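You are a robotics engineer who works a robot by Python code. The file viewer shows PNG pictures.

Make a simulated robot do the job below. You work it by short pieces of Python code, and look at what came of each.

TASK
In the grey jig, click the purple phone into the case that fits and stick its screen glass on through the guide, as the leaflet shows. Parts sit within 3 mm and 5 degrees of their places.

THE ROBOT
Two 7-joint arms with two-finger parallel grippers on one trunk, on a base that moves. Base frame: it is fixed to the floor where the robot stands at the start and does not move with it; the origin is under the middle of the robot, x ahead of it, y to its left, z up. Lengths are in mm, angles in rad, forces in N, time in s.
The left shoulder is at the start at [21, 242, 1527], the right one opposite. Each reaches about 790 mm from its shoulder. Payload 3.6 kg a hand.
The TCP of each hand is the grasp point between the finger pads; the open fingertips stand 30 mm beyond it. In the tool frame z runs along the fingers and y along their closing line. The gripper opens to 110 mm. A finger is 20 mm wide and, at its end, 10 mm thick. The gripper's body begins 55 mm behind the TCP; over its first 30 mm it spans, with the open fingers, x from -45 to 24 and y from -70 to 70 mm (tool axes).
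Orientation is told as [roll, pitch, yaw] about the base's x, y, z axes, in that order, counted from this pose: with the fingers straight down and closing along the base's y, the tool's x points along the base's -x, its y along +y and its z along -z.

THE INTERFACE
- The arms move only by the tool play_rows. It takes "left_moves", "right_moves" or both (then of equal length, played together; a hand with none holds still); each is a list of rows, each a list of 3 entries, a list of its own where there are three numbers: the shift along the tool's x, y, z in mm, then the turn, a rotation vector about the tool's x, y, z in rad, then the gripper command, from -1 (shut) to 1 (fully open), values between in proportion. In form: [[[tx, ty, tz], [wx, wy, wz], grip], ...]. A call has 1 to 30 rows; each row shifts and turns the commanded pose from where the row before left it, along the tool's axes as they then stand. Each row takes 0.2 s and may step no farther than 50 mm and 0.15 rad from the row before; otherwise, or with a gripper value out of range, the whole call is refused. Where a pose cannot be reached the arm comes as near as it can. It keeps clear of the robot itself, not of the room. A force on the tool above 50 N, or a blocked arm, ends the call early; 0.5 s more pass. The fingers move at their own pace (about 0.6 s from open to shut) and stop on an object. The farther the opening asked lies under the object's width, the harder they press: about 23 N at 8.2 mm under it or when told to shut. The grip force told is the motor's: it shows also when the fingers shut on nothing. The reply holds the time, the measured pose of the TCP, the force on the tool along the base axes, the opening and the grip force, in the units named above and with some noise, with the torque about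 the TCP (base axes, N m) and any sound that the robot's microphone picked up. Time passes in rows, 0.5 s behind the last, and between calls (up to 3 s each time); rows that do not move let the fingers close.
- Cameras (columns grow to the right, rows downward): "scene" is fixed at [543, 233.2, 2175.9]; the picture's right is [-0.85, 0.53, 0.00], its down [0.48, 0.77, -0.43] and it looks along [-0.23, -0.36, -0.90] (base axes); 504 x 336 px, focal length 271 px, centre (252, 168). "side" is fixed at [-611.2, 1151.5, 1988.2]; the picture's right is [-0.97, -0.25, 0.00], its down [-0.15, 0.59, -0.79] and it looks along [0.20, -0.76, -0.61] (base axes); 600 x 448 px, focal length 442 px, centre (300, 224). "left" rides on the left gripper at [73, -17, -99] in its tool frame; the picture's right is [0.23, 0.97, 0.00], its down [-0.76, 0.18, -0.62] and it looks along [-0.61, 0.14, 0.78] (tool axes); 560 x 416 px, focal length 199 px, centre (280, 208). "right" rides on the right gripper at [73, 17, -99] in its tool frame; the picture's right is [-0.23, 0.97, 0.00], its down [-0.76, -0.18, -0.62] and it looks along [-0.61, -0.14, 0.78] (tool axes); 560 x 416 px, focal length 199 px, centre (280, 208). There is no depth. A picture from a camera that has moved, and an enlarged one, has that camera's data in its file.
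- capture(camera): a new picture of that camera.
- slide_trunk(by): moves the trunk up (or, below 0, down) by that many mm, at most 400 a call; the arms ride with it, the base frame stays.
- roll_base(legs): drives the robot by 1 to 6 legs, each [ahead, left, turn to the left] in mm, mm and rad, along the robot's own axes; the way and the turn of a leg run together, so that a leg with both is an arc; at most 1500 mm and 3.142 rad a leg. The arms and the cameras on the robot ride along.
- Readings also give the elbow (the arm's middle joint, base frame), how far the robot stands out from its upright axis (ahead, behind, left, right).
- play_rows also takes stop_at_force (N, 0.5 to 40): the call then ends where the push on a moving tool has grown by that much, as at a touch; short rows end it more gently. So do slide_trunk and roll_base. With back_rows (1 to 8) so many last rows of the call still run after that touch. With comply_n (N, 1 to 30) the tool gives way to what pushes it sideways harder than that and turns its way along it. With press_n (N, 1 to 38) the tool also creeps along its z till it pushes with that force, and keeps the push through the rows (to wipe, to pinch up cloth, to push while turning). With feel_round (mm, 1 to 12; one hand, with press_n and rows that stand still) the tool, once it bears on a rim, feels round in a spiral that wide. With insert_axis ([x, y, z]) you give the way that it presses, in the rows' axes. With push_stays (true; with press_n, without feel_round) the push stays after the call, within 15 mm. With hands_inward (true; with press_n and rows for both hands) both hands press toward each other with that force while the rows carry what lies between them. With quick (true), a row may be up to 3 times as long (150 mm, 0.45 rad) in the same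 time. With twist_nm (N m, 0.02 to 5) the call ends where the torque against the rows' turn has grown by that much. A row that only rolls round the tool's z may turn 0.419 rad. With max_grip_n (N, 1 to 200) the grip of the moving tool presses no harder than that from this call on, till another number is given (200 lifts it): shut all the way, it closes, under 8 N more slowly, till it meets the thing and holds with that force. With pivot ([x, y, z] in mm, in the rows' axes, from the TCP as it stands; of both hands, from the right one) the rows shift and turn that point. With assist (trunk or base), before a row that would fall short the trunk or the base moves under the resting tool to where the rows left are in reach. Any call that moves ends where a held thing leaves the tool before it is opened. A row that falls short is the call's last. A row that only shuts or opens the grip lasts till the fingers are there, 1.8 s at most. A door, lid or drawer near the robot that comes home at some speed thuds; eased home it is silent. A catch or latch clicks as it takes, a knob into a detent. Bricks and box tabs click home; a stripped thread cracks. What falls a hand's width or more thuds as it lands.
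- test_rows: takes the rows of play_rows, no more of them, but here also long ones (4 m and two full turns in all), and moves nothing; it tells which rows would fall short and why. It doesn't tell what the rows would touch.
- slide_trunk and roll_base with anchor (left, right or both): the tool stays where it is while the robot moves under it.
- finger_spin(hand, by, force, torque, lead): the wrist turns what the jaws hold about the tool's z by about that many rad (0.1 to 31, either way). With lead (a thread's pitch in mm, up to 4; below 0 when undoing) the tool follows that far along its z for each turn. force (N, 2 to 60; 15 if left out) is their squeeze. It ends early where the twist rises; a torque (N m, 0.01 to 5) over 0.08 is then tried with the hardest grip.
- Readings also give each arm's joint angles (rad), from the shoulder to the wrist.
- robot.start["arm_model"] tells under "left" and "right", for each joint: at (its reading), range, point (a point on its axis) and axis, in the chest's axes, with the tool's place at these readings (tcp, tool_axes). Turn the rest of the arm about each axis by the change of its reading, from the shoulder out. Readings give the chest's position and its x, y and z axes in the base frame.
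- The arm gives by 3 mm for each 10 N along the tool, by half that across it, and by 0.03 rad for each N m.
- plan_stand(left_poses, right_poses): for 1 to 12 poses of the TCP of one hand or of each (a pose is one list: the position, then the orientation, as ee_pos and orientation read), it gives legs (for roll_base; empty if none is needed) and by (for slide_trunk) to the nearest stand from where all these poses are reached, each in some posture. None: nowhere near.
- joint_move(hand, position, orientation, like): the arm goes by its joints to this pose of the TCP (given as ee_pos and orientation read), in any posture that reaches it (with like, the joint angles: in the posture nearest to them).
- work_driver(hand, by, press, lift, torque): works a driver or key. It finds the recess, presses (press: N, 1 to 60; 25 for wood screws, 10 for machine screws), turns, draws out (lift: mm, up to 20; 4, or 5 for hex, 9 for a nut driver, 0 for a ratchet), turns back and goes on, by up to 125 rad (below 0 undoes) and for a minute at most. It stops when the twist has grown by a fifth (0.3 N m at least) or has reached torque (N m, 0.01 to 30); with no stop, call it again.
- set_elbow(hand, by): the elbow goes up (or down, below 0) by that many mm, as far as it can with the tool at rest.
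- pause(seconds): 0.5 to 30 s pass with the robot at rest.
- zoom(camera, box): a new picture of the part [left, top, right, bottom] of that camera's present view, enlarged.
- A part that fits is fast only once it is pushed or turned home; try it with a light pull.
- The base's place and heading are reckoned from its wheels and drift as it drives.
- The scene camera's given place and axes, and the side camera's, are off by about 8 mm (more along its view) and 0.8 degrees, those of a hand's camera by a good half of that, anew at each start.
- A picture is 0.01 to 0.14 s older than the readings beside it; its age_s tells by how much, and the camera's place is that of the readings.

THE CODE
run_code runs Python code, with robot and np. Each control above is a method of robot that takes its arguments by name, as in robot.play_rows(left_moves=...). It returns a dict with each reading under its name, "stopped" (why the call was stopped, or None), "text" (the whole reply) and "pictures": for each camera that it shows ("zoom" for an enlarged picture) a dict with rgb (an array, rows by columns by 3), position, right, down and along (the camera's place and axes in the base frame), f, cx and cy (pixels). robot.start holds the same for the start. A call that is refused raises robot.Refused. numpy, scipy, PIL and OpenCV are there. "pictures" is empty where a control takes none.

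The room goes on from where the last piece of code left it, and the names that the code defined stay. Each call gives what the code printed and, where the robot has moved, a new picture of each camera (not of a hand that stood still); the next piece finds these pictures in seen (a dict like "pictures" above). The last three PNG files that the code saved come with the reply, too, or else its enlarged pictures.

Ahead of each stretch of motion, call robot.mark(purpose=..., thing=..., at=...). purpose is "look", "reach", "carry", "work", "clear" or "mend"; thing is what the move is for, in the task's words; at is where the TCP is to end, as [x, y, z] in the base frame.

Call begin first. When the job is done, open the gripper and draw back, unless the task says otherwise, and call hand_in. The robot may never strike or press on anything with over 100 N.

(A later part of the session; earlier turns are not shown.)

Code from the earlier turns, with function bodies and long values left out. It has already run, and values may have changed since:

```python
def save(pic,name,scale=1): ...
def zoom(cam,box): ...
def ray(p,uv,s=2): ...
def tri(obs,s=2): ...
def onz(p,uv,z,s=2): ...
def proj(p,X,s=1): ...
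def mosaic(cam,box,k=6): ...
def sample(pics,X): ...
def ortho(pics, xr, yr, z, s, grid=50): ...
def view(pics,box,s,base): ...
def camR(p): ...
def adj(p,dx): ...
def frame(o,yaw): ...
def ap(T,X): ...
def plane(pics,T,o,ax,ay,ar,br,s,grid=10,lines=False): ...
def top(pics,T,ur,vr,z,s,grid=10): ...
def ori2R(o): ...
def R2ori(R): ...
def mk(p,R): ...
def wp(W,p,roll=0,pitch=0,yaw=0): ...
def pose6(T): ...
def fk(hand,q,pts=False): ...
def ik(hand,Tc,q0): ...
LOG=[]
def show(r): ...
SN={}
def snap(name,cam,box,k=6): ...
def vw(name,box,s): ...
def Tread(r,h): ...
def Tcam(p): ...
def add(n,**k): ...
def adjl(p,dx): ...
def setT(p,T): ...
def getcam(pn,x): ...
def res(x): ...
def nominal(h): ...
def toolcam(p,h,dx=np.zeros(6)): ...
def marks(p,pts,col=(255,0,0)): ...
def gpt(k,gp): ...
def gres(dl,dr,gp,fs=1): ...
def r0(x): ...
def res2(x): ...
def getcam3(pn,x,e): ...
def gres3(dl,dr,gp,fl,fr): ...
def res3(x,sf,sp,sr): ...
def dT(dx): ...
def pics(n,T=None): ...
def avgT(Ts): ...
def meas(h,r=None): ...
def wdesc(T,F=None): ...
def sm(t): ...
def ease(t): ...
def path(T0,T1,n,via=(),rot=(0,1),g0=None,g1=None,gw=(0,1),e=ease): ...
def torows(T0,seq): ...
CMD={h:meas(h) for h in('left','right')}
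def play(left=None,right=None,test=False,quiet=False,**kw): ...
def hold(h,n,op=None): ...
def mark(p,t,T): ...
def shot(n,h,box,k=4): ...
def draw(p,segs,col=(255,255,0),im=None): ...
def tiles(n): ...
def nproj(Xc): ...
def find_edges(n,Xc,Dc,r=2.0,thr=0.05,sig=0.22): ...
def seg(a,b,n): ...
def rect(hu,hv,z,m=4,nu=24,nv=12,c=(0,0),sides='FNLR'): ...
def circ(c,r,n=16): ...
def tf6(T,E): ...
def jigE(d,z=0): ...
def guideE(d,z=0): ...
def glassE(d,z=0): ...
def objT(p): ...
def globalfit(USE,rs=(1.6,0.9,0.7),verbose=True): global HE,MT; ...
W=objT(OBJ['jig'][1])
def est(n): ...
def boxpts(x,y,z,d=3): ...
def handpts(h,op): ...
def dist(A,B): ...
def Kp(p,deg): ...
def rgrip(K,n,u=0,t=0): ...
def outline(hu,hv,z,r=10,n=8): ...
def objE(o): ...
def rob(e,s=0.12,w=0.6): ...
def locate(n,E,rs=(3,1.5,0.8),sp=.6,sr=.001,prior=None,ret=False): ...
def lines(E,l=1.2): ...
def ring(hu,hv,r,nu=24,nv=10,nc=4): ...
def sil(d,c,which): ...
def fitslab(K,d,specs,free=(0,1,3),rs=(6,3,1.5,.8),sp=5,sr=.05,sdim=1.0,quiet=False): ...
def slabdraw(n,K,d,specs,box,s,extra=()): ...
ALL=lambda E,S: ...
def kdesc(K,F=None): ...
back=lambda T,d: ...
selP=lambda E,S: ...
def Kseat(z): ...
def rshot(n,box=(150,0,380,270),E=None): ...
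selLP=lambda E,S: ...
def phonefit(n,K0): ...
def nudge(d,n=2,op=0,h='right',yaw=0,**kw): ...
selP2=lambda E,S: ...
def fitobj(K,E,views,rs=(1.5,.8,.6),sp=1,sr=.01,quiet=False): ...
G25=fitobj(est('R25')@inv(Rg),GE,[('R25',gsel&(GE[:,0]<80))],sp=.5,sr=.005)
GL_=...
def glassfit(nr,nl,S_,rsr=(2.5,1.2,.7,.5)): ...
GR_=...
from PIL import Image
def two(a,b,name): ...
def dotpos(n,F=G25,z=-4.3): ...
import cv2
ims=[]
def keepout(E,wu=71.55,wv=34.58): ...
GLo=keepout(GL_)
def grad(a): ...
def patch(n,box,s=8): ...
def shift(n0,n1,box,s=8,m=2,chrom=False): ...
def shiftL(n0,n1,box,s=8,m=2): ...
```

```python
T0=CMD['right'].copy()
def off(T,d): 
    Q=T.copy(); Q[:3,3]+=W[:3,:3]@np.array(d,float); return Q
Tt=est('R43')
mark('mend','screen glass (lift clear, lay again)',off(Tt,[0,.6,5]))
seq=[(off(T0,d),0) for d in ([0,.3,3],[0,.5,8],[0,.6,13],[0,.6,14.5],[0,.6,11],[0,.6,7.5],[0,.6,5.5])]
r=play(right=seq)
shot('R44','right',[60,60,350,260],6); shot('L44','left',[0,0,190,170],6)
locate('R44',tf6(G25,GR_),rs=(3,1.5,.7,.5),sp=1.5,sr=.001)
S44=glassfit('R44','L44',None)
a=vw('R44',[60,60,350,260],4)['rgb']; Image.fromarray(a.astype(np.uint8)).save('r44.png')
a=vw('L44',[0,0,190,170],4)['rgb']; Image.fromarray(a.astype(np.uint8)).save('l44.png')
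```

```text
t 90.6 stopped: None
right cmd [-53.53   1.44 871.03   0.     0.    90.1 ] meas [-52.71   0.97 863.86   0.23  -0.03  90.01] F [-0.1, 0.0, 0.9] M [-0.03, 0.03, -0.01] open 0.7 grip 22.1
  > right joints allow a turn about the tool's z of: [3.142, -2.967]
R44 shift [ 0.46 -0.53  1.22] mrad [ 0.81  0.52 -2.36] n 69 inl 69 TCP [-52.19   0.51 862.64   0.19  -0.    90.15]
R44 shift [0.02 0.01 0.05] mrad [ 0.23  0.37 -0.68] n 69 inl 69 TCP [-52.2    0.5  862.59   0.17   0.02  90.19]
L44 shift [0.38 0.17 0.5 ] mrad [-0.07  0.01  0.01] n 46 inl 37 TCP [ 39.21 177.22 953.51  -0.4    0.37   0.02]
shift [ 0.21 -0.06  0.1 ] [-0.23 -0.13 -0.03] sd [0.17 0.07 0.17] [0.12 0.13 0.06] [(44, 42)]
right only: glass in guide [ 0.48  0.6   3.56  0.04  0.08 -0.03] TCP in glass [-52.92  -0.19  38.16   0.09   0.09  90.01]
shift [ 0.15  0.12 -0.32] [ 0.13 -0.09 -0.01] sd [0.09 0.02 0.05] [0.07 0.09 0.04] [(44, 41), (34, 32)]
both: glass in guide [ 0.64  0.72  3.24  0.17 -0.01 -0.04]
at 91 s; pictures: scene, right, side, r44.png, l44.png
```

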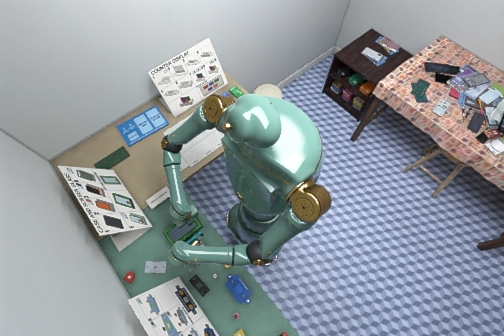

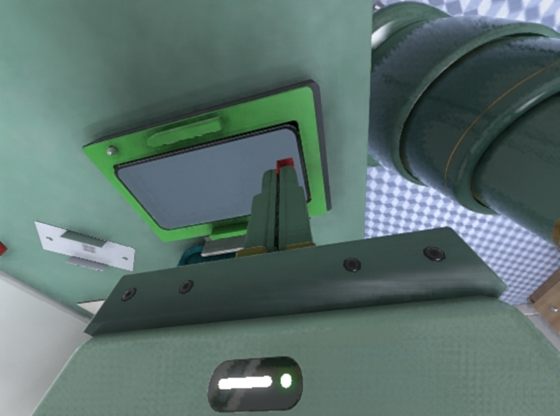

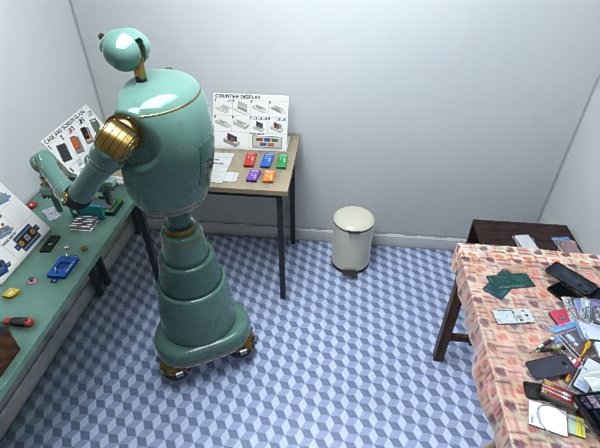

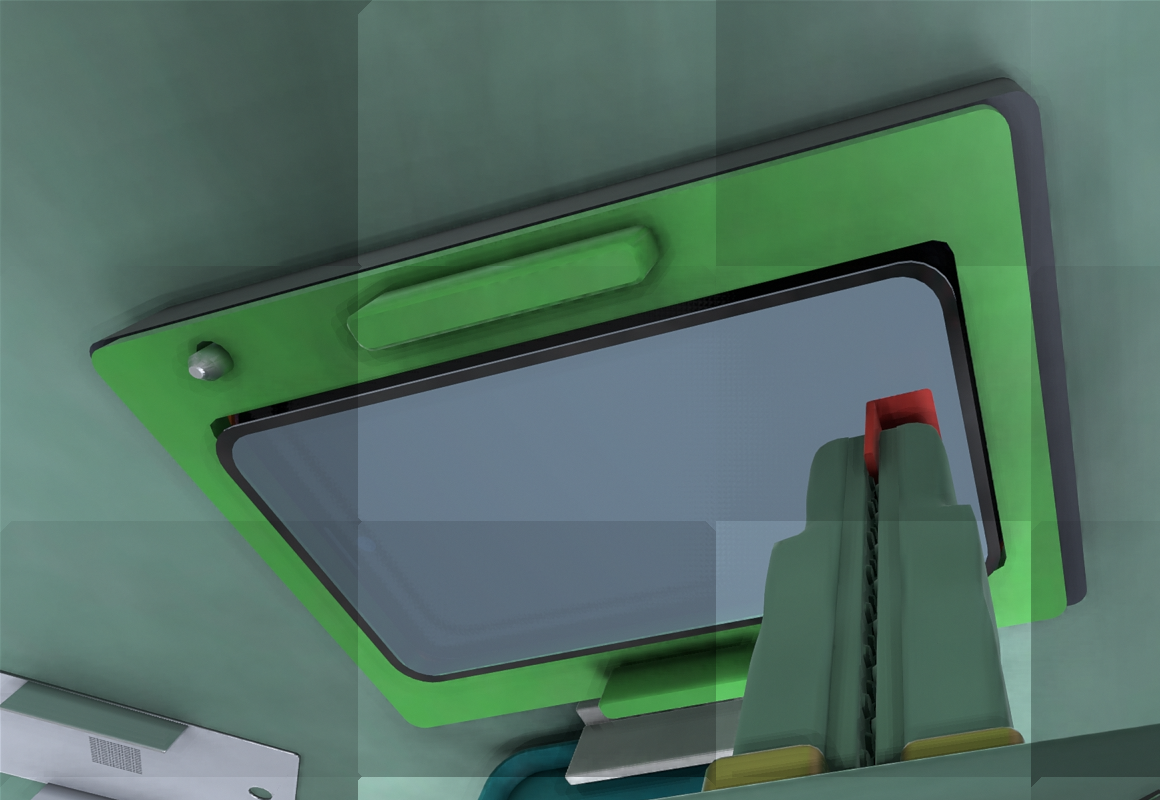

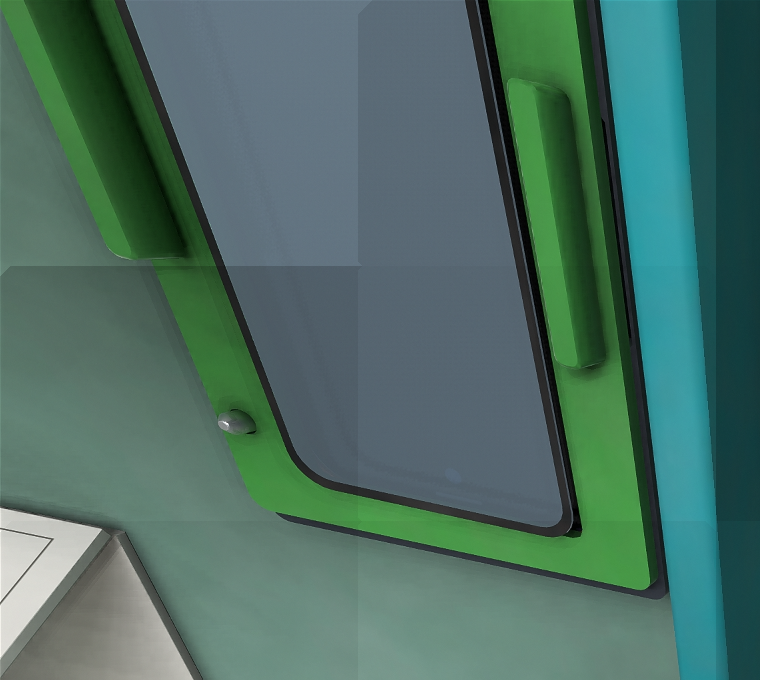

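```python
Tt=est('R44')
mark('mend','screen glass (lay again)',off(Tt,[-.5,-.7,-8.5]))
r=nudge([-.5,-.7,-2.0],2)
shot('R45','right',[60,60,350,260],6); shot('L45','left',[0,0,190,170],6)
locate('R45',tf6(G25,GR_),rs=(3,1.5,.7,.5),sp=1.5,sr=.001)
S45=glassfit('R45','L45',None)
```

```text
t 91.3 stopped: None
right cmd [-54.03   0.74 869.03   0.     0.    90.1 ] meas [-54.56   0.55 859.52   0.17  -0.06  90.02] F [0.2, 0.7, 0.7] M [0.02, -0.02, -0.03] open 0.7 grip 22.9
  > right joints allow a turn about the tool's z of: [3.142, -2.967]
R45 shift [ 0.41 -0.6  -0.19] mrad [ 0.57  0.56 -1.94] n 69 inl 69 TCP [-53.96   0.15 859.71   0.14  -0.03  90.13]
R45 shift [ 0.02 -0.   -0.01] mrad [-0.03  0.39 -0.49] n 69 inl 69 TCP [-53.96   0.13 859.71   0.14  -0.01  90.16]
L45 shift [ 0.73 -0.91 -0.06] mrad [ 0.17  0.29 -0.34] n 34 inl 34 TCP [ 38.87 176.15 954.08  -0.41   0.39   0.04]
shift [ 0.19 -0.08  0.15] [-0.21 -0.17 -0.04] sd [0.1  0.06 0.16] [0.11 0.12 0.05] [(44, 44)]
right only: glass in guide [-1.28  0.21  0.76  0.09  0.   -0.06] TCP in glass [-52.87  -0.17  38.16   0.14   0.11  90.02]
shift [-0.08 -0.07  0.14] [-0.18  0.02  0.01] sd [0.08 0.07 0.19] [0.13 0.16 0.06] [(44, 44), (14, 11)]
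both: glass in guide [-1.36  0.14  0.9  -0.09  0.02 -0.06]
at 91 s; pictures: scene, side, 1467_zoom.png, 1468_zoom.png, 1469_zoom.png
```

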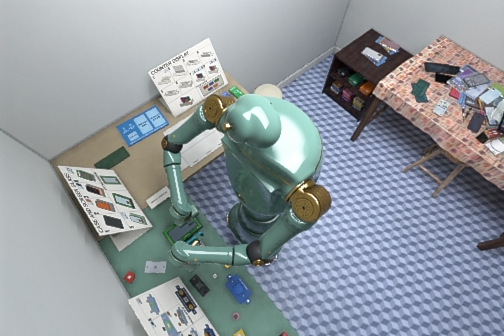

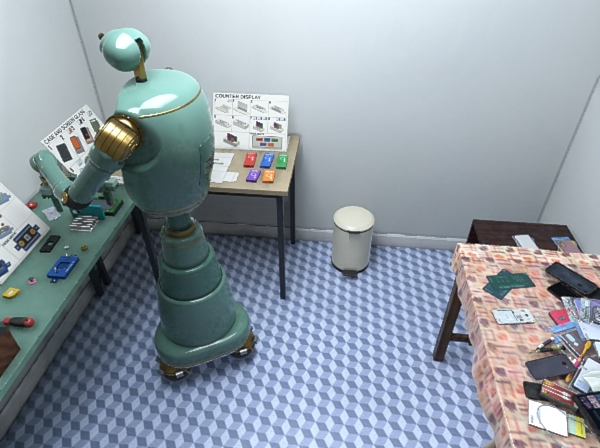

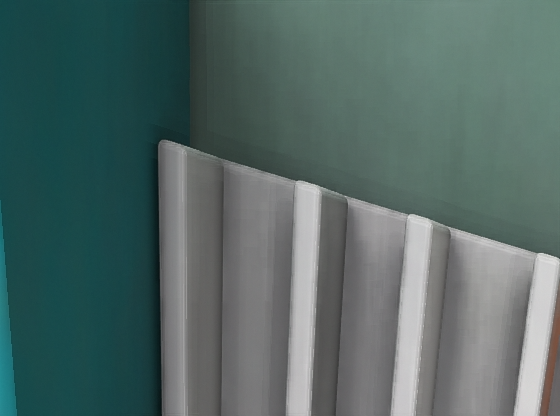

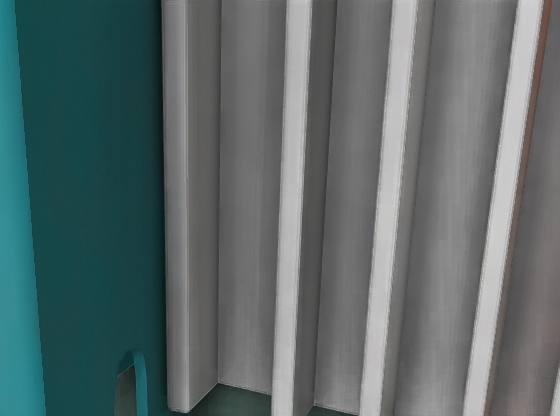

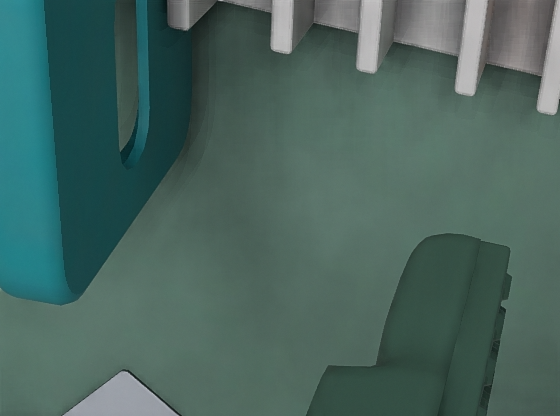

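```python
np.set_printoptions(precision=2,suppress=True,linewidth=200)
prev=None
for k in list(range(28,46)):
    n='R%d'%k; c=wdesc(SN[n]['cmd'])[:3]; t=wdesc(est(n))[:3]; q=np.array(SN[n]['read']['right_joint angles'])
    if prev: print(n,'dcmd',c-prev[0],'dtrue',t-prev[1],'err',t-c,'dq mrad',np.round((q-prev[2])*1e3))
    prev=(c,t,q)
```

```text
R29 dcmd [ 0.1 -0.5 -3.4] dtrue [ 0.9  -2.31 -2.9 ] err [ 0.6  -0.62 -0.13] dq mrad [ -4.   0.   0. -11.  -5.  13. -12.]
R30 dcmd [-0.45  0.   -1.1 ] dtrue [-0.27  0.93 -1.25] err [ 0.79  0.31 -0.28] dq mrad [  0.  -1.   0.  -5.  -2.   3. -10.]
R31 dcmd [-0.3   0.47  0.32] dtrue [ 0.15 -0.83 -0.96] err [ 1.23 -1.   -1.56] dq mrad [-1.  0.  0. -4. -2.  2. -4.]
R32 dcmd [-0.35  0.45  0.  ] dtrue [-0.22  0.19 -0.04] err [ 1.37 -1.25 -1.6 ] dq mrad [ 0. -2. -2.  2. -1. -2.  4.]
R33 dcmd [-0.1   0.65 -0.3 ] dtrue [ 0.05  1.47 -0.15] err [ 1.52 -0.43 -1.45] dq mrad [ 0. -4.  0. -3.  1. -3. 10.]
R34 dcmd [-0.25 -0.25 -5.4 ] dtrue [-0.5  -0.15 -4.93] err [ 1.27 -0.33 -0.98] dq mrad [ -9.  -5.   0. -14. -12.  15. -10.]
R35 dcmd [0. 0. 0.] dtrue [ 0.24  0.13 -0.23] err [ 1.51 -0.2  -1.21] dq mrad [ 0. -2.  0. -4. -2.  2. -4.]
R36 dcmd [54.12 -1.22 -1.98] dtrue [51.99 -0.72 -4.3 ] err [-0.63  0.29 -3.52] dq mrad [  47.  -97.   52. -255.   60.   49. -192.]
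R37 dcmd [-52.63   1.04  21.73] dtrue [-51.36  -0.17  24.19] err [ 0.64 -0.93 -1.07] dq mrad [ -28.  124.  -36.  323.  -18. -108.  234.]
R38 dcmd [ -0.4   0.  -18.3] dtrue [ -0.1   -0.1  -18.43] err [ 0.94 -1.02 -1.2 ] dq mrad [-24. -23.  -2. -63. -36.  52. -45.]
R39 dcmd [0.  0.  3.2] dtrue [ 0.08 -1.03  3.59] err [ 1.02 -2.06 -0.8 ] dq mrad [  5.   5.   2.  11.   8. -10.   7.]
R40 dcmd [-0.5 -0.7 -3.4] dtrue [-0.81 -0.09 -3.53] err [ 0.71 -1.45 -0.93] dq mrad [-5.  2. -2. -7. -8. 10. -9.]
R41 dcmd [0. 0. 0.] dtrue [ 0.59  0.5  -0.86] err [ 1.29 -0.95 -1.79] dq mrad [-2. -5.  2. -7. -7.  5. -5.]
R42 dcmd [0.  0.  6.3] dtrue [ 0.14 -0.25  0.41] err [ 1.43 -1.2  -7.68] dq mrad [ 0.  3.  0.  3.  3. -1.  0.]
R43 dcmd [0. 0. 4.] dtrue [-0.5  -0.34  2.29] err [ 0.94 -1.54 -9.39] dq mrad [ 2.  5.  0. 11.  7. -9.  7.]
R44 dcmd [0.  0.6 5.5] dtrue [0.4  1.19 6.45] err [ 1.33 -0.95 -8.44] dq mrad [  8.   4.   1.  19.  14. -19.  17.]
R45 dcmd [-0.5 -0.7 -2. ] dtrue [-1.76 -0.37 -2.88] err [ 0.07 -0.62 -9.32] dq mrad [-5.  0. -1. -3. -9.  7. -3.]
at 91 s; pictures: none, as the robot has not moved
```

```python
r=nudge([.6,-.15,-.5],2)
shot('R46','right',[60,60,350,260],6)
locate('R46',tf6(G25,GR_),rs=(3,1.5,.7,.5),sp=1.5,sr=.001)
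S46=glassfit('R46',None,None)
a=vw('R46',[60,60,350,260],4)['rgb']; Image.fromarray(a.astype(np.uint8)).save('r46.png')
```

```text
t 91.8 stopped: None
right cmd [-53.43   0.59 868.53   0.     0.    90.1 ] meas [-54.1    0.35 860.68   0.14  -0.07  89.99] F [0.1, -0.4, 1.0] M [0.02, 0.01, 0.03] open 0.7 grip 22.4
  > right joints allow a turn about the tool's z of: [3.142, -2.967]
R46 shift [ 1.2  -1.01  1.42] mrad [ 0.14 -0.14 -2.24] n 69 inl 68 TCP [-53.1   -0.86 859.26   0.14  -0.07  90.12]
R46 shift [ 0.05 -0.01  0.01] mrad [-0.04  0.12 -1.02] n 69 inl 69 TCP [-53.09  -0.9  859.25   0.14  -0.07  90.18]
shift [ 0.19 -0.08  0.22] [-0.12 -0.1  -0.02] sd [0.19 0.07 0.17] [0.12 0.13 0.06] [(44, 42)]
right only: glass in guide [-0.4  -0.77  0.38  0.23  0.08 -0.02] TCP in glass [-52.93  -0.08  38.01   0.06   0.19  90.  ]
at 92 s; pictures: scene, side, r46.png
```

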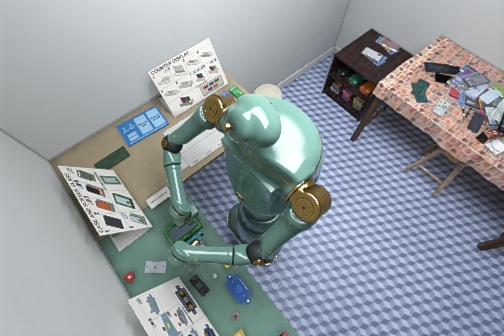

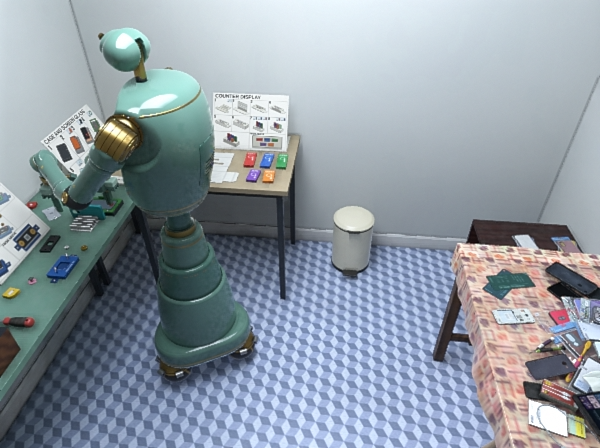

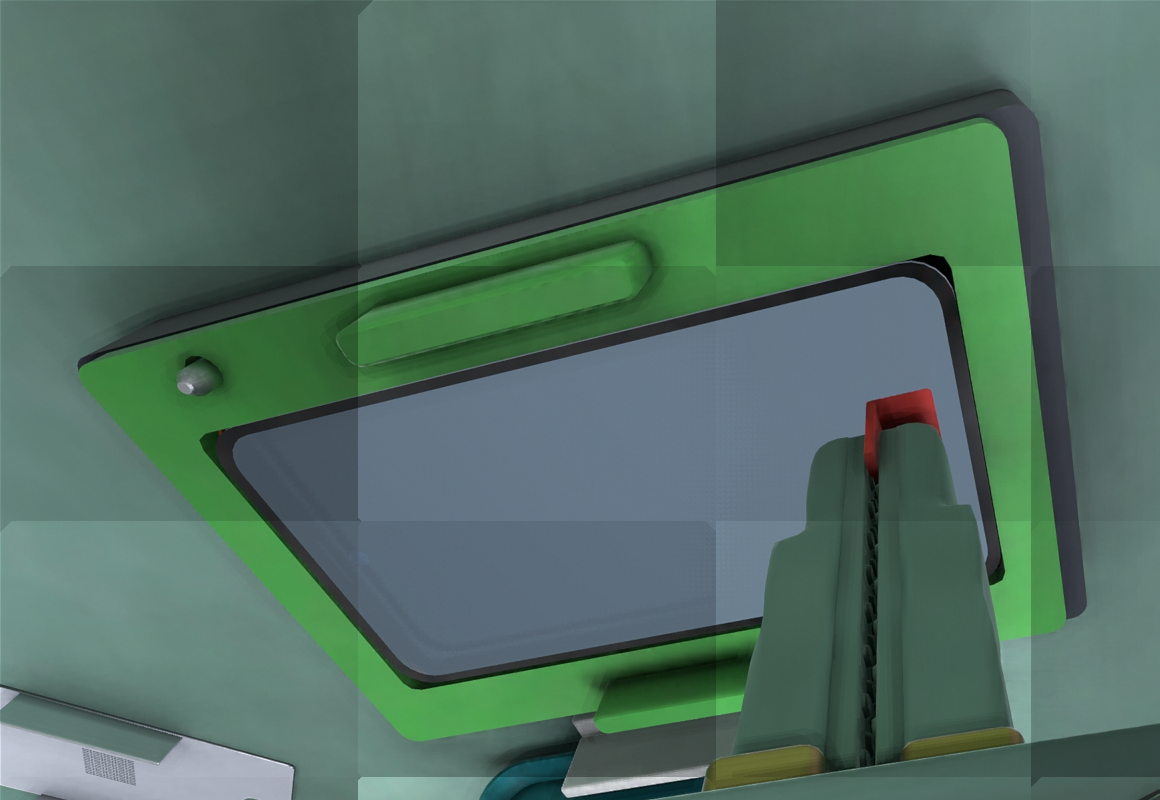

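```python
T0=CMD['right'].copy()
seq=[(off(T0,d),0) for d in ([0,.3,-.3],[0,.3,-1.3],[0,.3,-2.5],[0,.3,-3.7],[0,.3,-4.7],[0,.3,-5.3],[0,.3,-5.3],[0,.3,-5.3],[0,.3,-5.3])]
r=play(right=seq,stop_at_force=3); print(r.get('right_mean force'))
shot('R47','right',[60,60,350,260],6); shot('L47','left',[0,0,190,170],6)
locate('R47',tf6(G25,GR_),rs=(3,1.5,.7,.5),sp=1.5,sr=.001)
S47=glassfit('R47','L47',None)
print('dot',dotpos('R47',z=-5.25))
a=vw('R47',[60,60,350,260],4)['rgb']; Image.fromarray(a.astype(np.uint8)).save('r47.png')
a=vw('L47',[0,0,190,170],4)['rgb']; Image.fromarray(a.astype(np.uint8)).save('l47.png')
```

```text
t 93.8 stopped: None
right cmd [-53.43   0.89 863.23   0.     0.    90.1 ] meas [-54.11   0.3  855.56   0.12  -0.12  89.97] F [0.5, 0.9, 0.1] M [-0.02, 0.01, 0.03] open 0.7 grip 22.1
  > right joints allow a turn about the tool's z of: [3.142, -2.967]
[-0.18, -0.28, -0.11]
R47 shift [ 0.47 -1.77  1.23] mrad [ 0.6   0.86 -2.26] n 69 inl 69 TCP [-52.34  -0.17 854.33   0.09  -0.07  90.1 ]
R47 shift [ 0.02 -0.   -0.01] mrad [-0.02  0.61 -0.64] n 69 inl 69 TCP [-52.34  -0.19 854.34   0.09  -0.04  90.14]
L47 shift [ 0.83 -0.95 -0.03] mrad [ 0.18  0.32 -0.37] n 34 inl 34 TCP [ 38.76 176.11 954.05  -0.41   0.39   0.04]
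shift [ 0.1  -0.24  0.27] [-0.11 -0.11 -0.05] sd [0.1  0.16 0.17] [0.16 0.13 0.12] [(24, 24)]
right only: glass in guide [ 0.29 -0.28 -4.44  0.22  0.01 -0.1 ] TCP in glass [-52.82   0.05  37.98   0.08   0.21  90.04]
shift [ 0.41  0.15 -0.13] [-0.1   0.16  0.09] sd [0.12 0.23 0.25] [0.21 0.19 0.15] [(23, 23), (10, 10)]
both: glass in guide [ 0.7  -0.13 -4.57  0.12  0.17 -0.  ]
dot (array([63.8 , -0.2 , -5.25]), np.float64(0.07444744413302942), np.float64(-22.604814480718233))
at 94 s; pictures: scene, right, side, r47.png, l47.png
```

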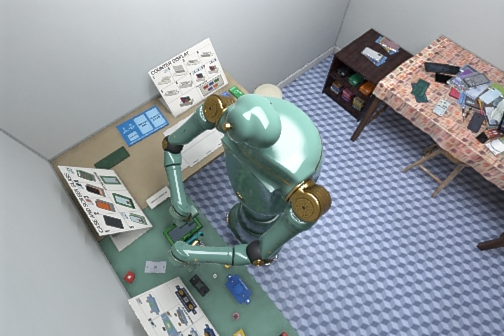

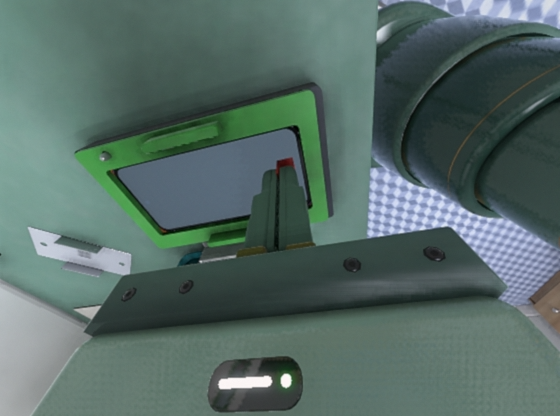

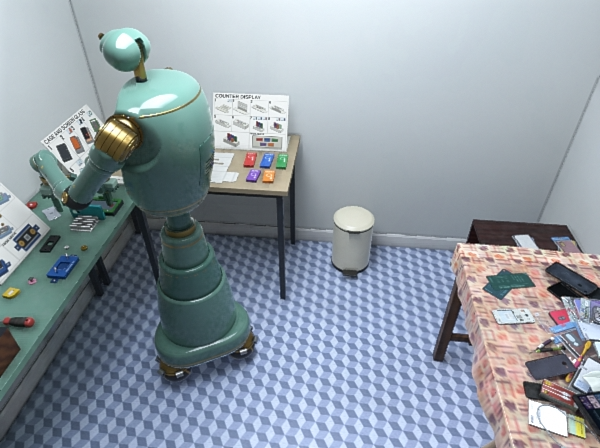

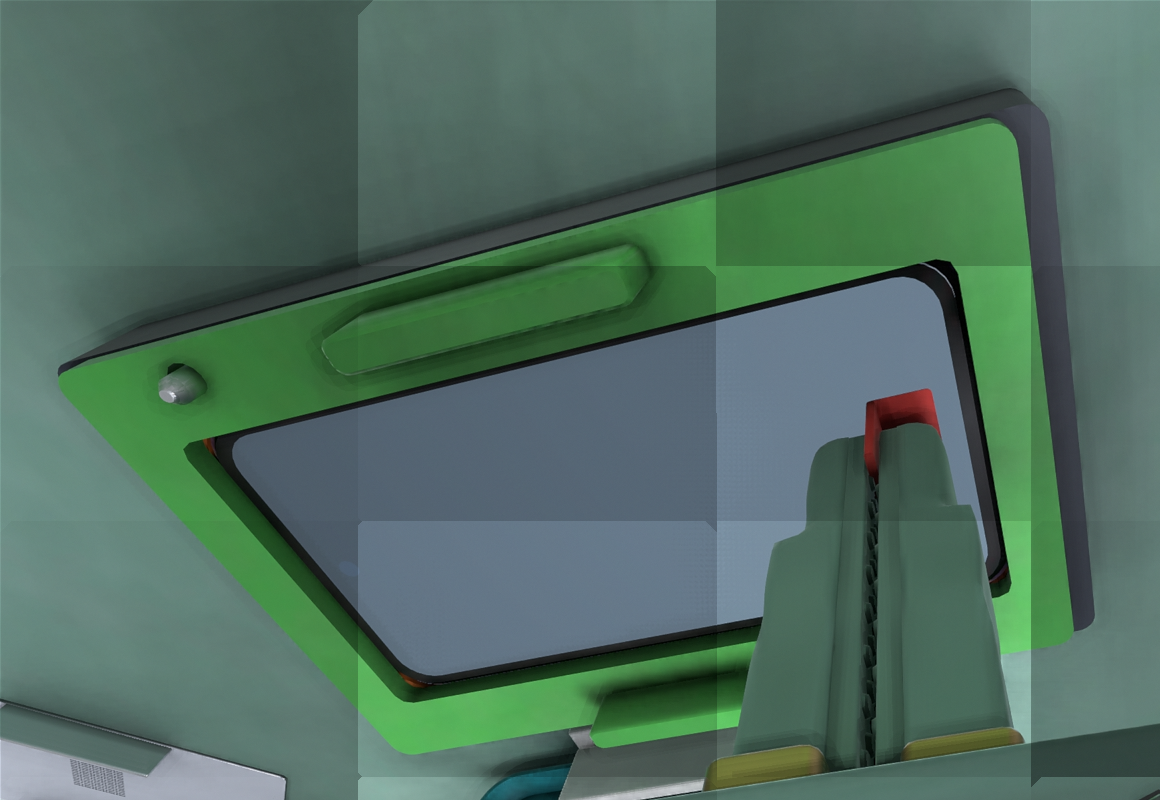

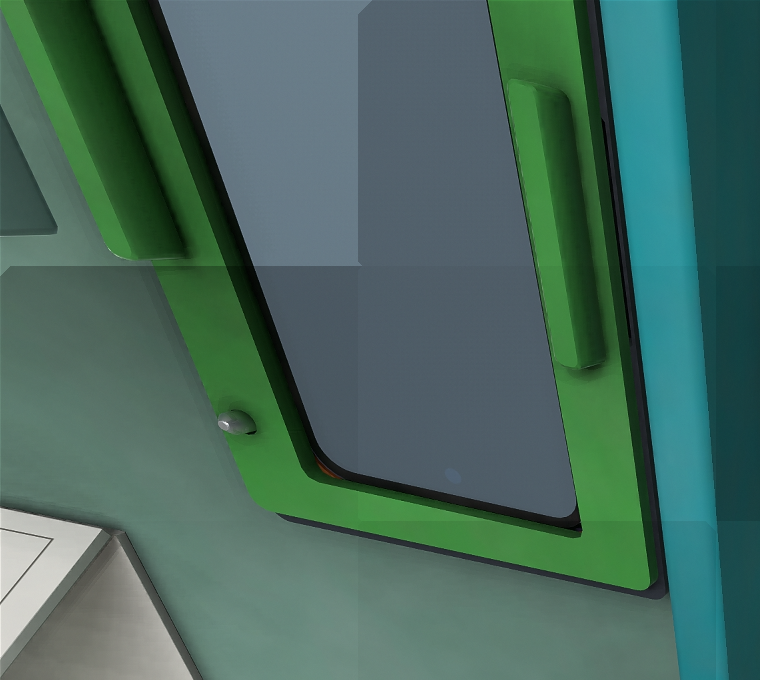

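```python
CMD['right'][2,3]-=8.0     # the aim had crept down in the last press
T0=CMD['right'].copy(); print(wdesc(T0))
Tc=mk(ap(W,np.array([[0.3,0.2,851.0]]))[0],T0[:3,:3])
mark('reach','screen glass (its middle, to press it on)',Tc)
A=off(T0,[0,0,-.6])
seq=[(A,0),(A,10),(A,10),(off(A,[0,0,5]),10),(off(A,[0,0,15]),10),(off(A,[1,0,23]),10)]
B=seq[-1][0]
seq+=path(B,Tc,7,via=[off(B,[6,0,6])[:3,3],off(Tc,[0,0,32])[:3,3]],g0=10,g1=2,gw=(.3,.8),e=lambda t:1-(1-t)**1.6)
for T,g in seq: print(wdesc(T)[:3],round(g,1))
play(right=seq,test=True)
```

```text
[-53.43   0.89 855.23   0.     0.    90.1 ]
[-53.43   0.89 854.63] 0
[-53.43   0.89 854.63] 10
[-53.43   0.89 854.63] 10
[-53.43   0.89 859.63] 10
[-53.43   0.89 869.63] 10
[-52.43   0.89 877.63] 10
[-43.57   0.81 880.36] 10.0
[-30.07   0.63 879.89] 10.0
[-17.13   0.45 876.2 ] 7.9
[ -7.52   0.31 869.92] 5.7
[ -2.03   0.23 862.29] 3.4
[  0.03   0.2  855.08] 2.0
[  0.3   0.2 851. ] 2.0
right_moves max step 13.5 0.0
every row is in reach
at 94 s; pictures: scene, side
```

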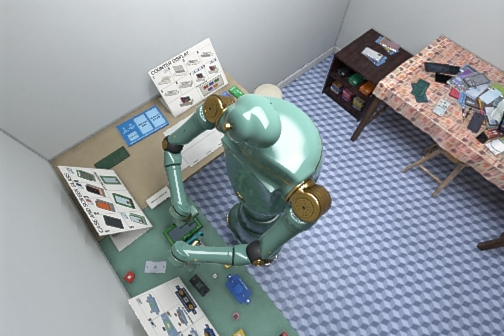

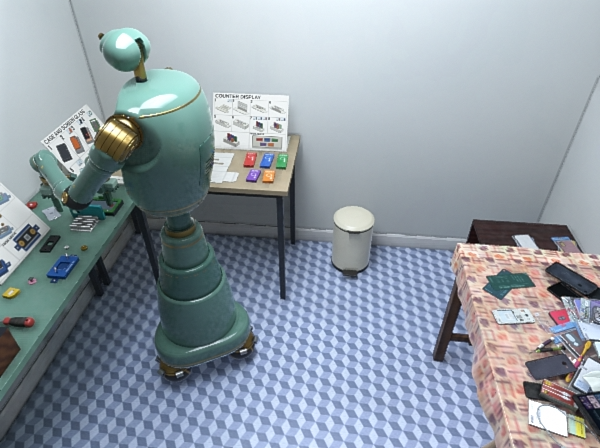

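```python
r=play(right=seq)
shot('R48','right',[60,60,440,290],5); shot('L48','left',[0,0,190,170],6)
locate('R48',tf6(G25,GR_),rs=(3,1.5,.7,.5),sp=1.5,sr=.001)
a=top(pics('R48'),G25,(-80,80),(-42,42),-5.2,6,10); a=np.asarray(a['rgb'] if isinstance(a,dict) else a); Image.fromarray(a.astype(np.uint8)).save('t48.png')
a=vw('L48',[0,0,190,170],4)['rgb']; Image.fromarray(a.astype(np.uint8)).save('l48.png')
```

```text
t 96.9 stopped: None
right cmd [  0.3   0.2 851.    0.    0.   90.1] meas [  0.58  -1.12 850.12   0.16  -0.19  89.95] F [0.2, -0.1, 0.4] M [0.0, -0.03, 0.01] open 0.1 grip 18.2
  > right joints allow a turn about the tool's z of: [3.316, -2.793]
R48 shift [ 0.   -0.68  0.85] mrad [ 0.71 -0.57 -2.45] n 69 inl 69 TCP [  1.26  -1.12 849.27   0.12  -0.22  90.09]
at 97 s; pictures: scene, right, side, t48.png, l48.png
```

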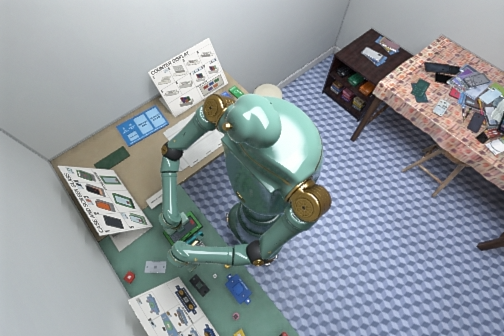

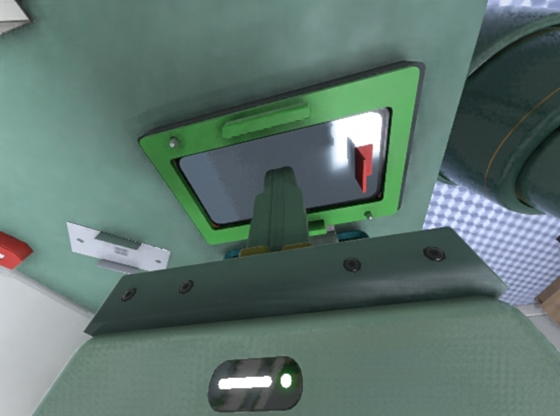

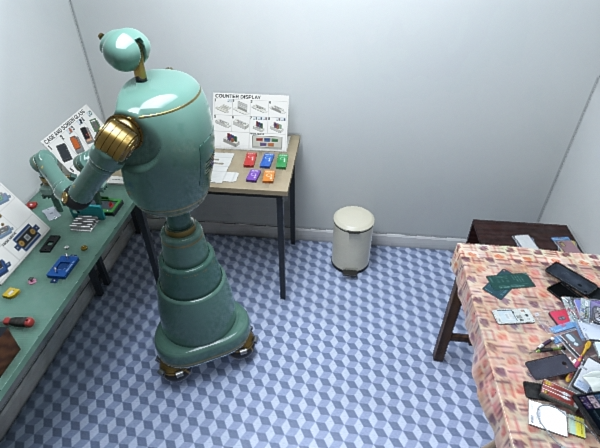

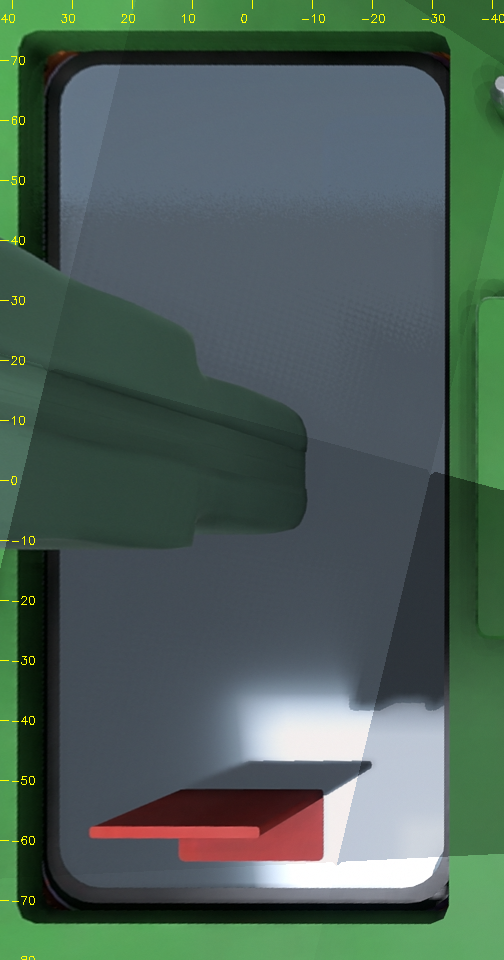

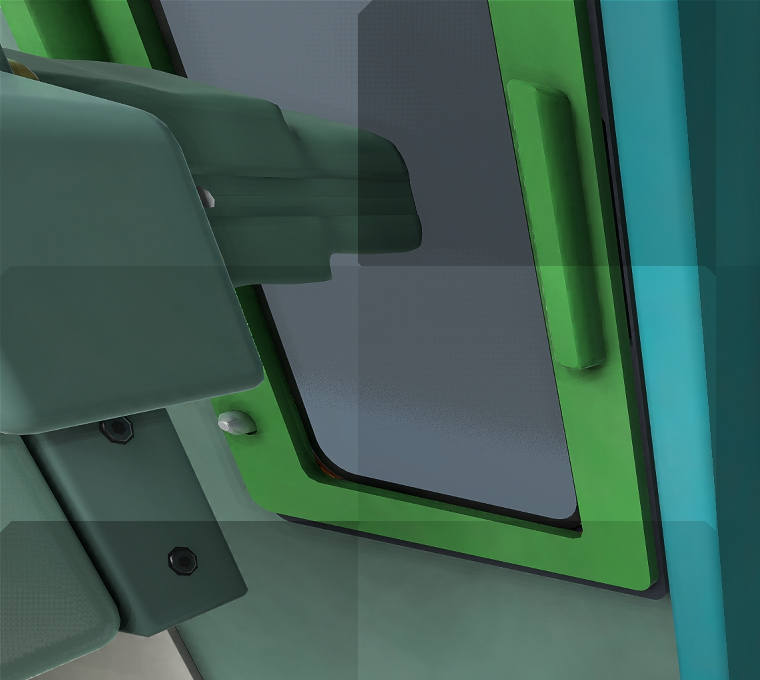

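```python
ims=[]
for n in ['L47','L48']:
    a=vw(n,[70,80,160,145],8)['rgb'].astype(float); ims.append(np.clip((a-30)*2,0,255).astype(np.uint8))
Image.fromarray(np.hstack(ims)).save('c48.png')
a=vw('R48',[165,110,400,240],6)['rgb'].astype(float); Image.fromarray(np.clip((a-20)*1.7,0,255).astype(np.uint8)).save('r48.png')
```

```text
at 97 s; pictures: c48.png, r48.png
```

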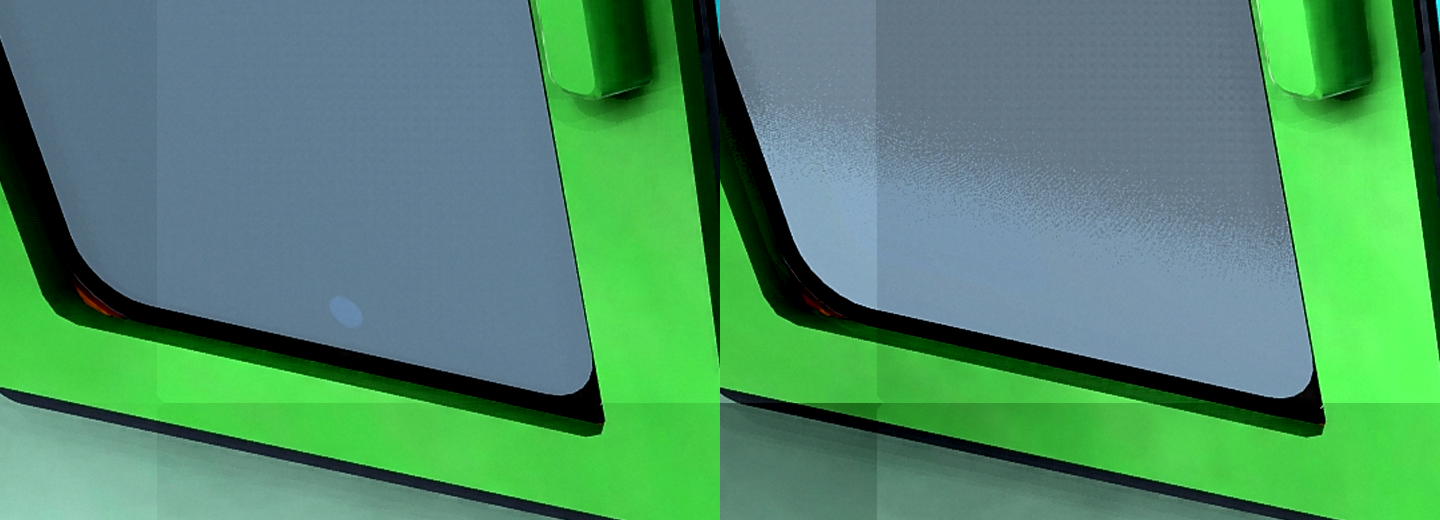

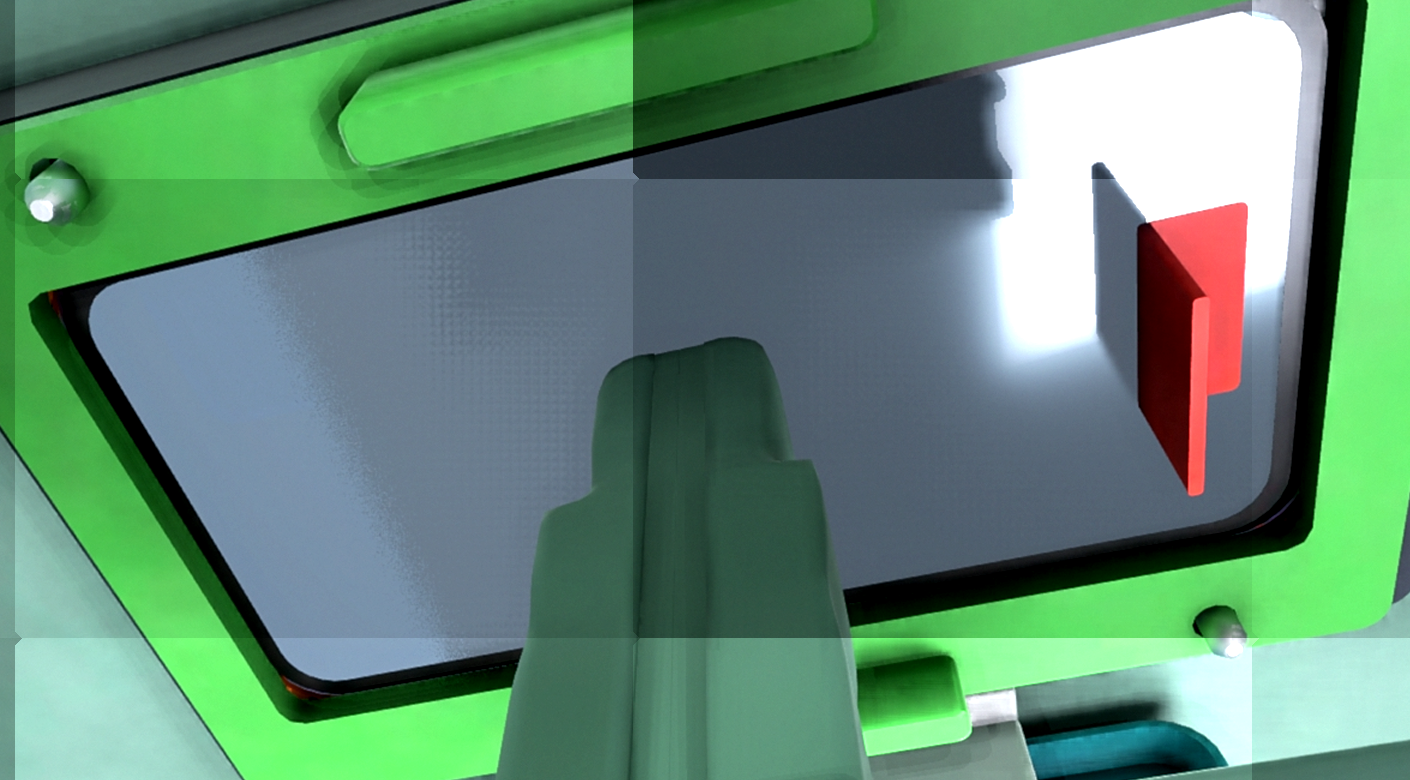

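```python
print(LOG[-1]['text'][-700:])
print(dotpos('R48',z=-5.25),dotpos('L48',z=-5.25))
zl=zoom('left',[80,85,165,145]); zr=zoom('right',[170,145,255,235])
Image.fromarray(np.hstack([np.clip((zl['rgb'].astype(float)-30)*1.8,0,255),np.clip((zr['rgb'].astype(float)-30)*1.8,0,255)]).astype(np.uint8)).resize((1680,624),Image.LANCZOS).save('z48.png')
ims=[]
for n in ['L25','L28','L34','L36','L37','L42','L47','L48']:
    a=vw(n,[85,92,150,140],6)['rgb']; 
    g=np.median(vw(n,[150,120,158,130],2)['rgb'].reshape(-1,3),0)
    print(n,'green',g,'near dot',np.median(vw(n,[100,112,106,118],2)['rgb'].reshape(-1,3),0),'dot',np.median(vw(n,[112.5,118.3,114,119.7],4)['rgb'].reshape(-1,3),0),'upper left',np.median(vw(n,[125,92,132,98],2)['rgb'].reshape(-1,3),0))
```

```text
.253, 1.216, -2.161, 1.484]
left_elbow: [442.6, 126.2, 1121.1]
right_ee_pos: [679.2, -208.4, 850.1]
right_orientation: [0.003, -0.004, 1.718]
right_contact_force: [0.2, -0.1, 0.4]
right_wrist_torque: [0.0, -0.03, 0.01]
right_opening: 0.1
right_finger_force: 18.2
right_joint angles: [0.833, 0.401, -1.395, 1.286, 1.342, -1.475, -0.22]
right_elbow: [531.5, -435.6, 1151.7]
right joints allow a turn about the tool's z of: [3.316, -2.793]
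trunk travel left (down, up): [-470.0, 293.0]
robot x, y, heading: [236.8, -134.6, 0.141]
stands out: [518.0, 307.0, 308.0, 409.0]
chest position: [250.3, -132.0, 1356.9]
chest axes: [[0.9893, 0.1405, -0.0389], [-0.1406, 0.9901, 0.0001], [0.0385, 0.0053, 0.9992]]
(array([65.95, -2.1 , -5.25]), np.float64(0.004091929536431557), np.float64(93.99218297707358)) (array([63.15,  0.7 , -5.25]), np.float64(0.006159178071232782), np.float64(49.319111761060526))
L25 green [ 79. 159.  79.] near dot [51. 52. 52.] dot [60. 68. 81.] upper left [40. 41. 42.]
L28 green [ 72. 149.  72.] near dot [ 84.   98.5 110. ] dot [ 84.5 101.5 118. ] upper left [ 85. 100. 111.]
L34 green [ 66. 137.  66.] near dot [ 76.  89. 100.] dot [ 78.  96. 112.] upper left [65. 73. 80.]
L36 green [ 76. 154.  76.] near dot [80. 90. 97.] dot [ 83.  96. 109.] upper left [79. 88. 95.]
L37 green [ 67. 139.  67.] near dot [ 77.  91. 101.] dot [ 79.5  97.  113. ] upper left [66. 75. 81.]
L42 green [ 64.5 135.   65. ] near dot [73. 87. 97.] dot [ 76.  93. 109.] upper left [74. 87. 97.]
L47 green [ 68. 142.  69.] near dot [ 78.  92. 102.] dot [ 81.  98. 115.] upper left [ 79.  93. 103.]
L48 green [ 77. 159.  78.] near dot [ 90. 105. 117.] dot [ 91. 105. 116.] upper left [80. 90. 97.]
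at 97 s; pictures: z48.png
```

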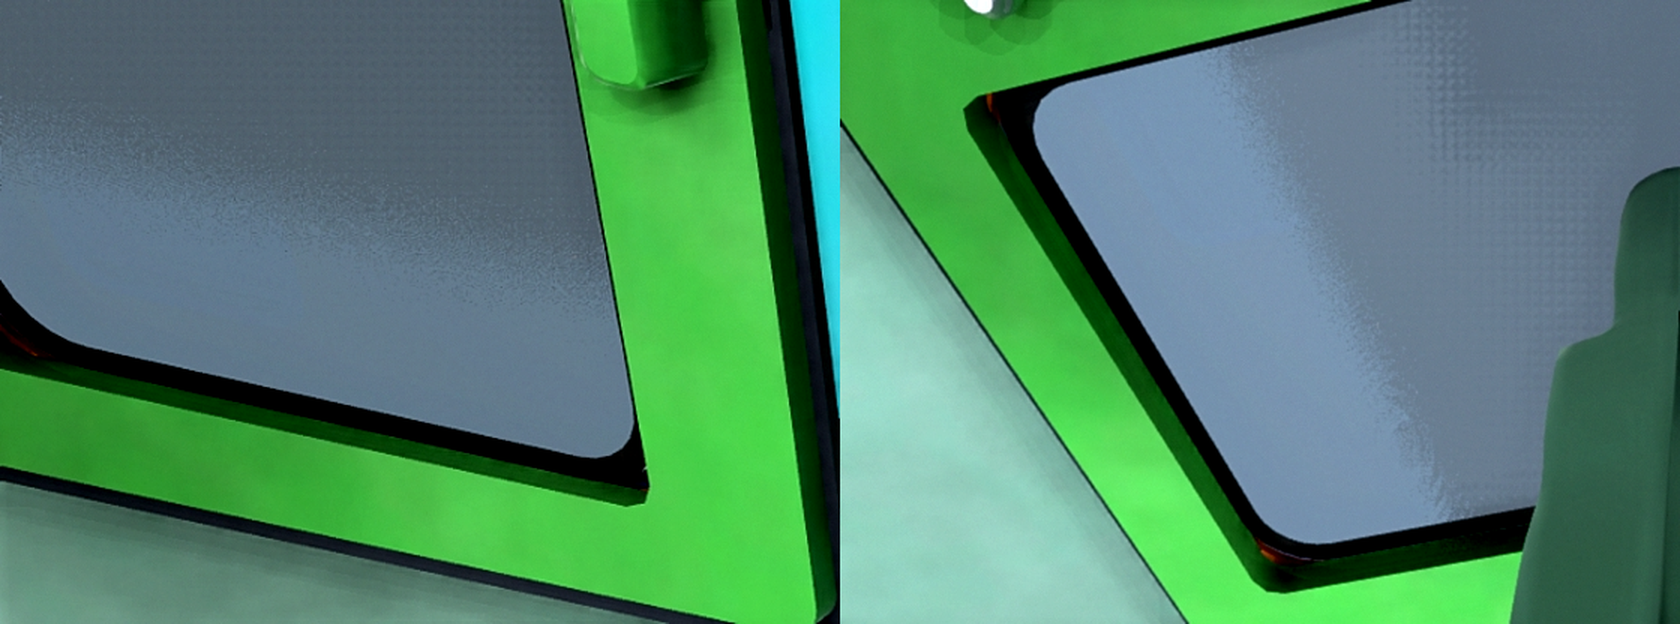

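```python
Tt=est('R48'); mark('work','screen glass (press it on)',off(Tt,[0,0,-1.2]))
r=play(right=hold('right',5),press_n=8); print(r.get('right_mean force'))
def look(k,boxR=[60,60,440,290],kk=5):
    nr,nl='R%d'%k,'L%d'%k
    shot(nr,'right',boxR,kk); shot(nl,'left',[0,0,190,170],6)
    locate(nr,tf6(G25,GR_),rs=(3,1.5,.7,.5),sp=1.5,sr=.001)
    a=top(pics(nr),G25,(-80,80),(-42,42),-5.2,5,10); a=np.asarray(a['rgb'] if isinstance(a,dict) else a)
    b=vw(nl,[0,0,190,170],800/170)['rgb']
    H=min(len(a),len(b)); Image.fromarray(np.hstack([a[:H],b[:H]]).astype(np.uint8)).save('look%d.png'%k)
look(49)
```

```text
t 98.0 stopped: None
right cmd [  0.3   0.2 851.    0.    0.   90.1] meas [  1.8   -0.74 849.24  -0.07  -0.12  90.  ] F [0.2, -1.2, 8.6] M [-0.06, -0.03, -0.04] open 0.1 grip 18.4
  > right joints allow a turn about the tool's z of: [3.316, -2.793]
  > heard: snap
[0.13, -1.41, 6.81]
R49 shift [ 0.23 -0.08  1.19] mrad [ 0.51  0.22 -1.78] n 69 inl 69 TCP [  1.89  -0.96 848.05  -0.1   -0.1   90.1 ]
at 98 s; pictures: scene, side, look49.png
```

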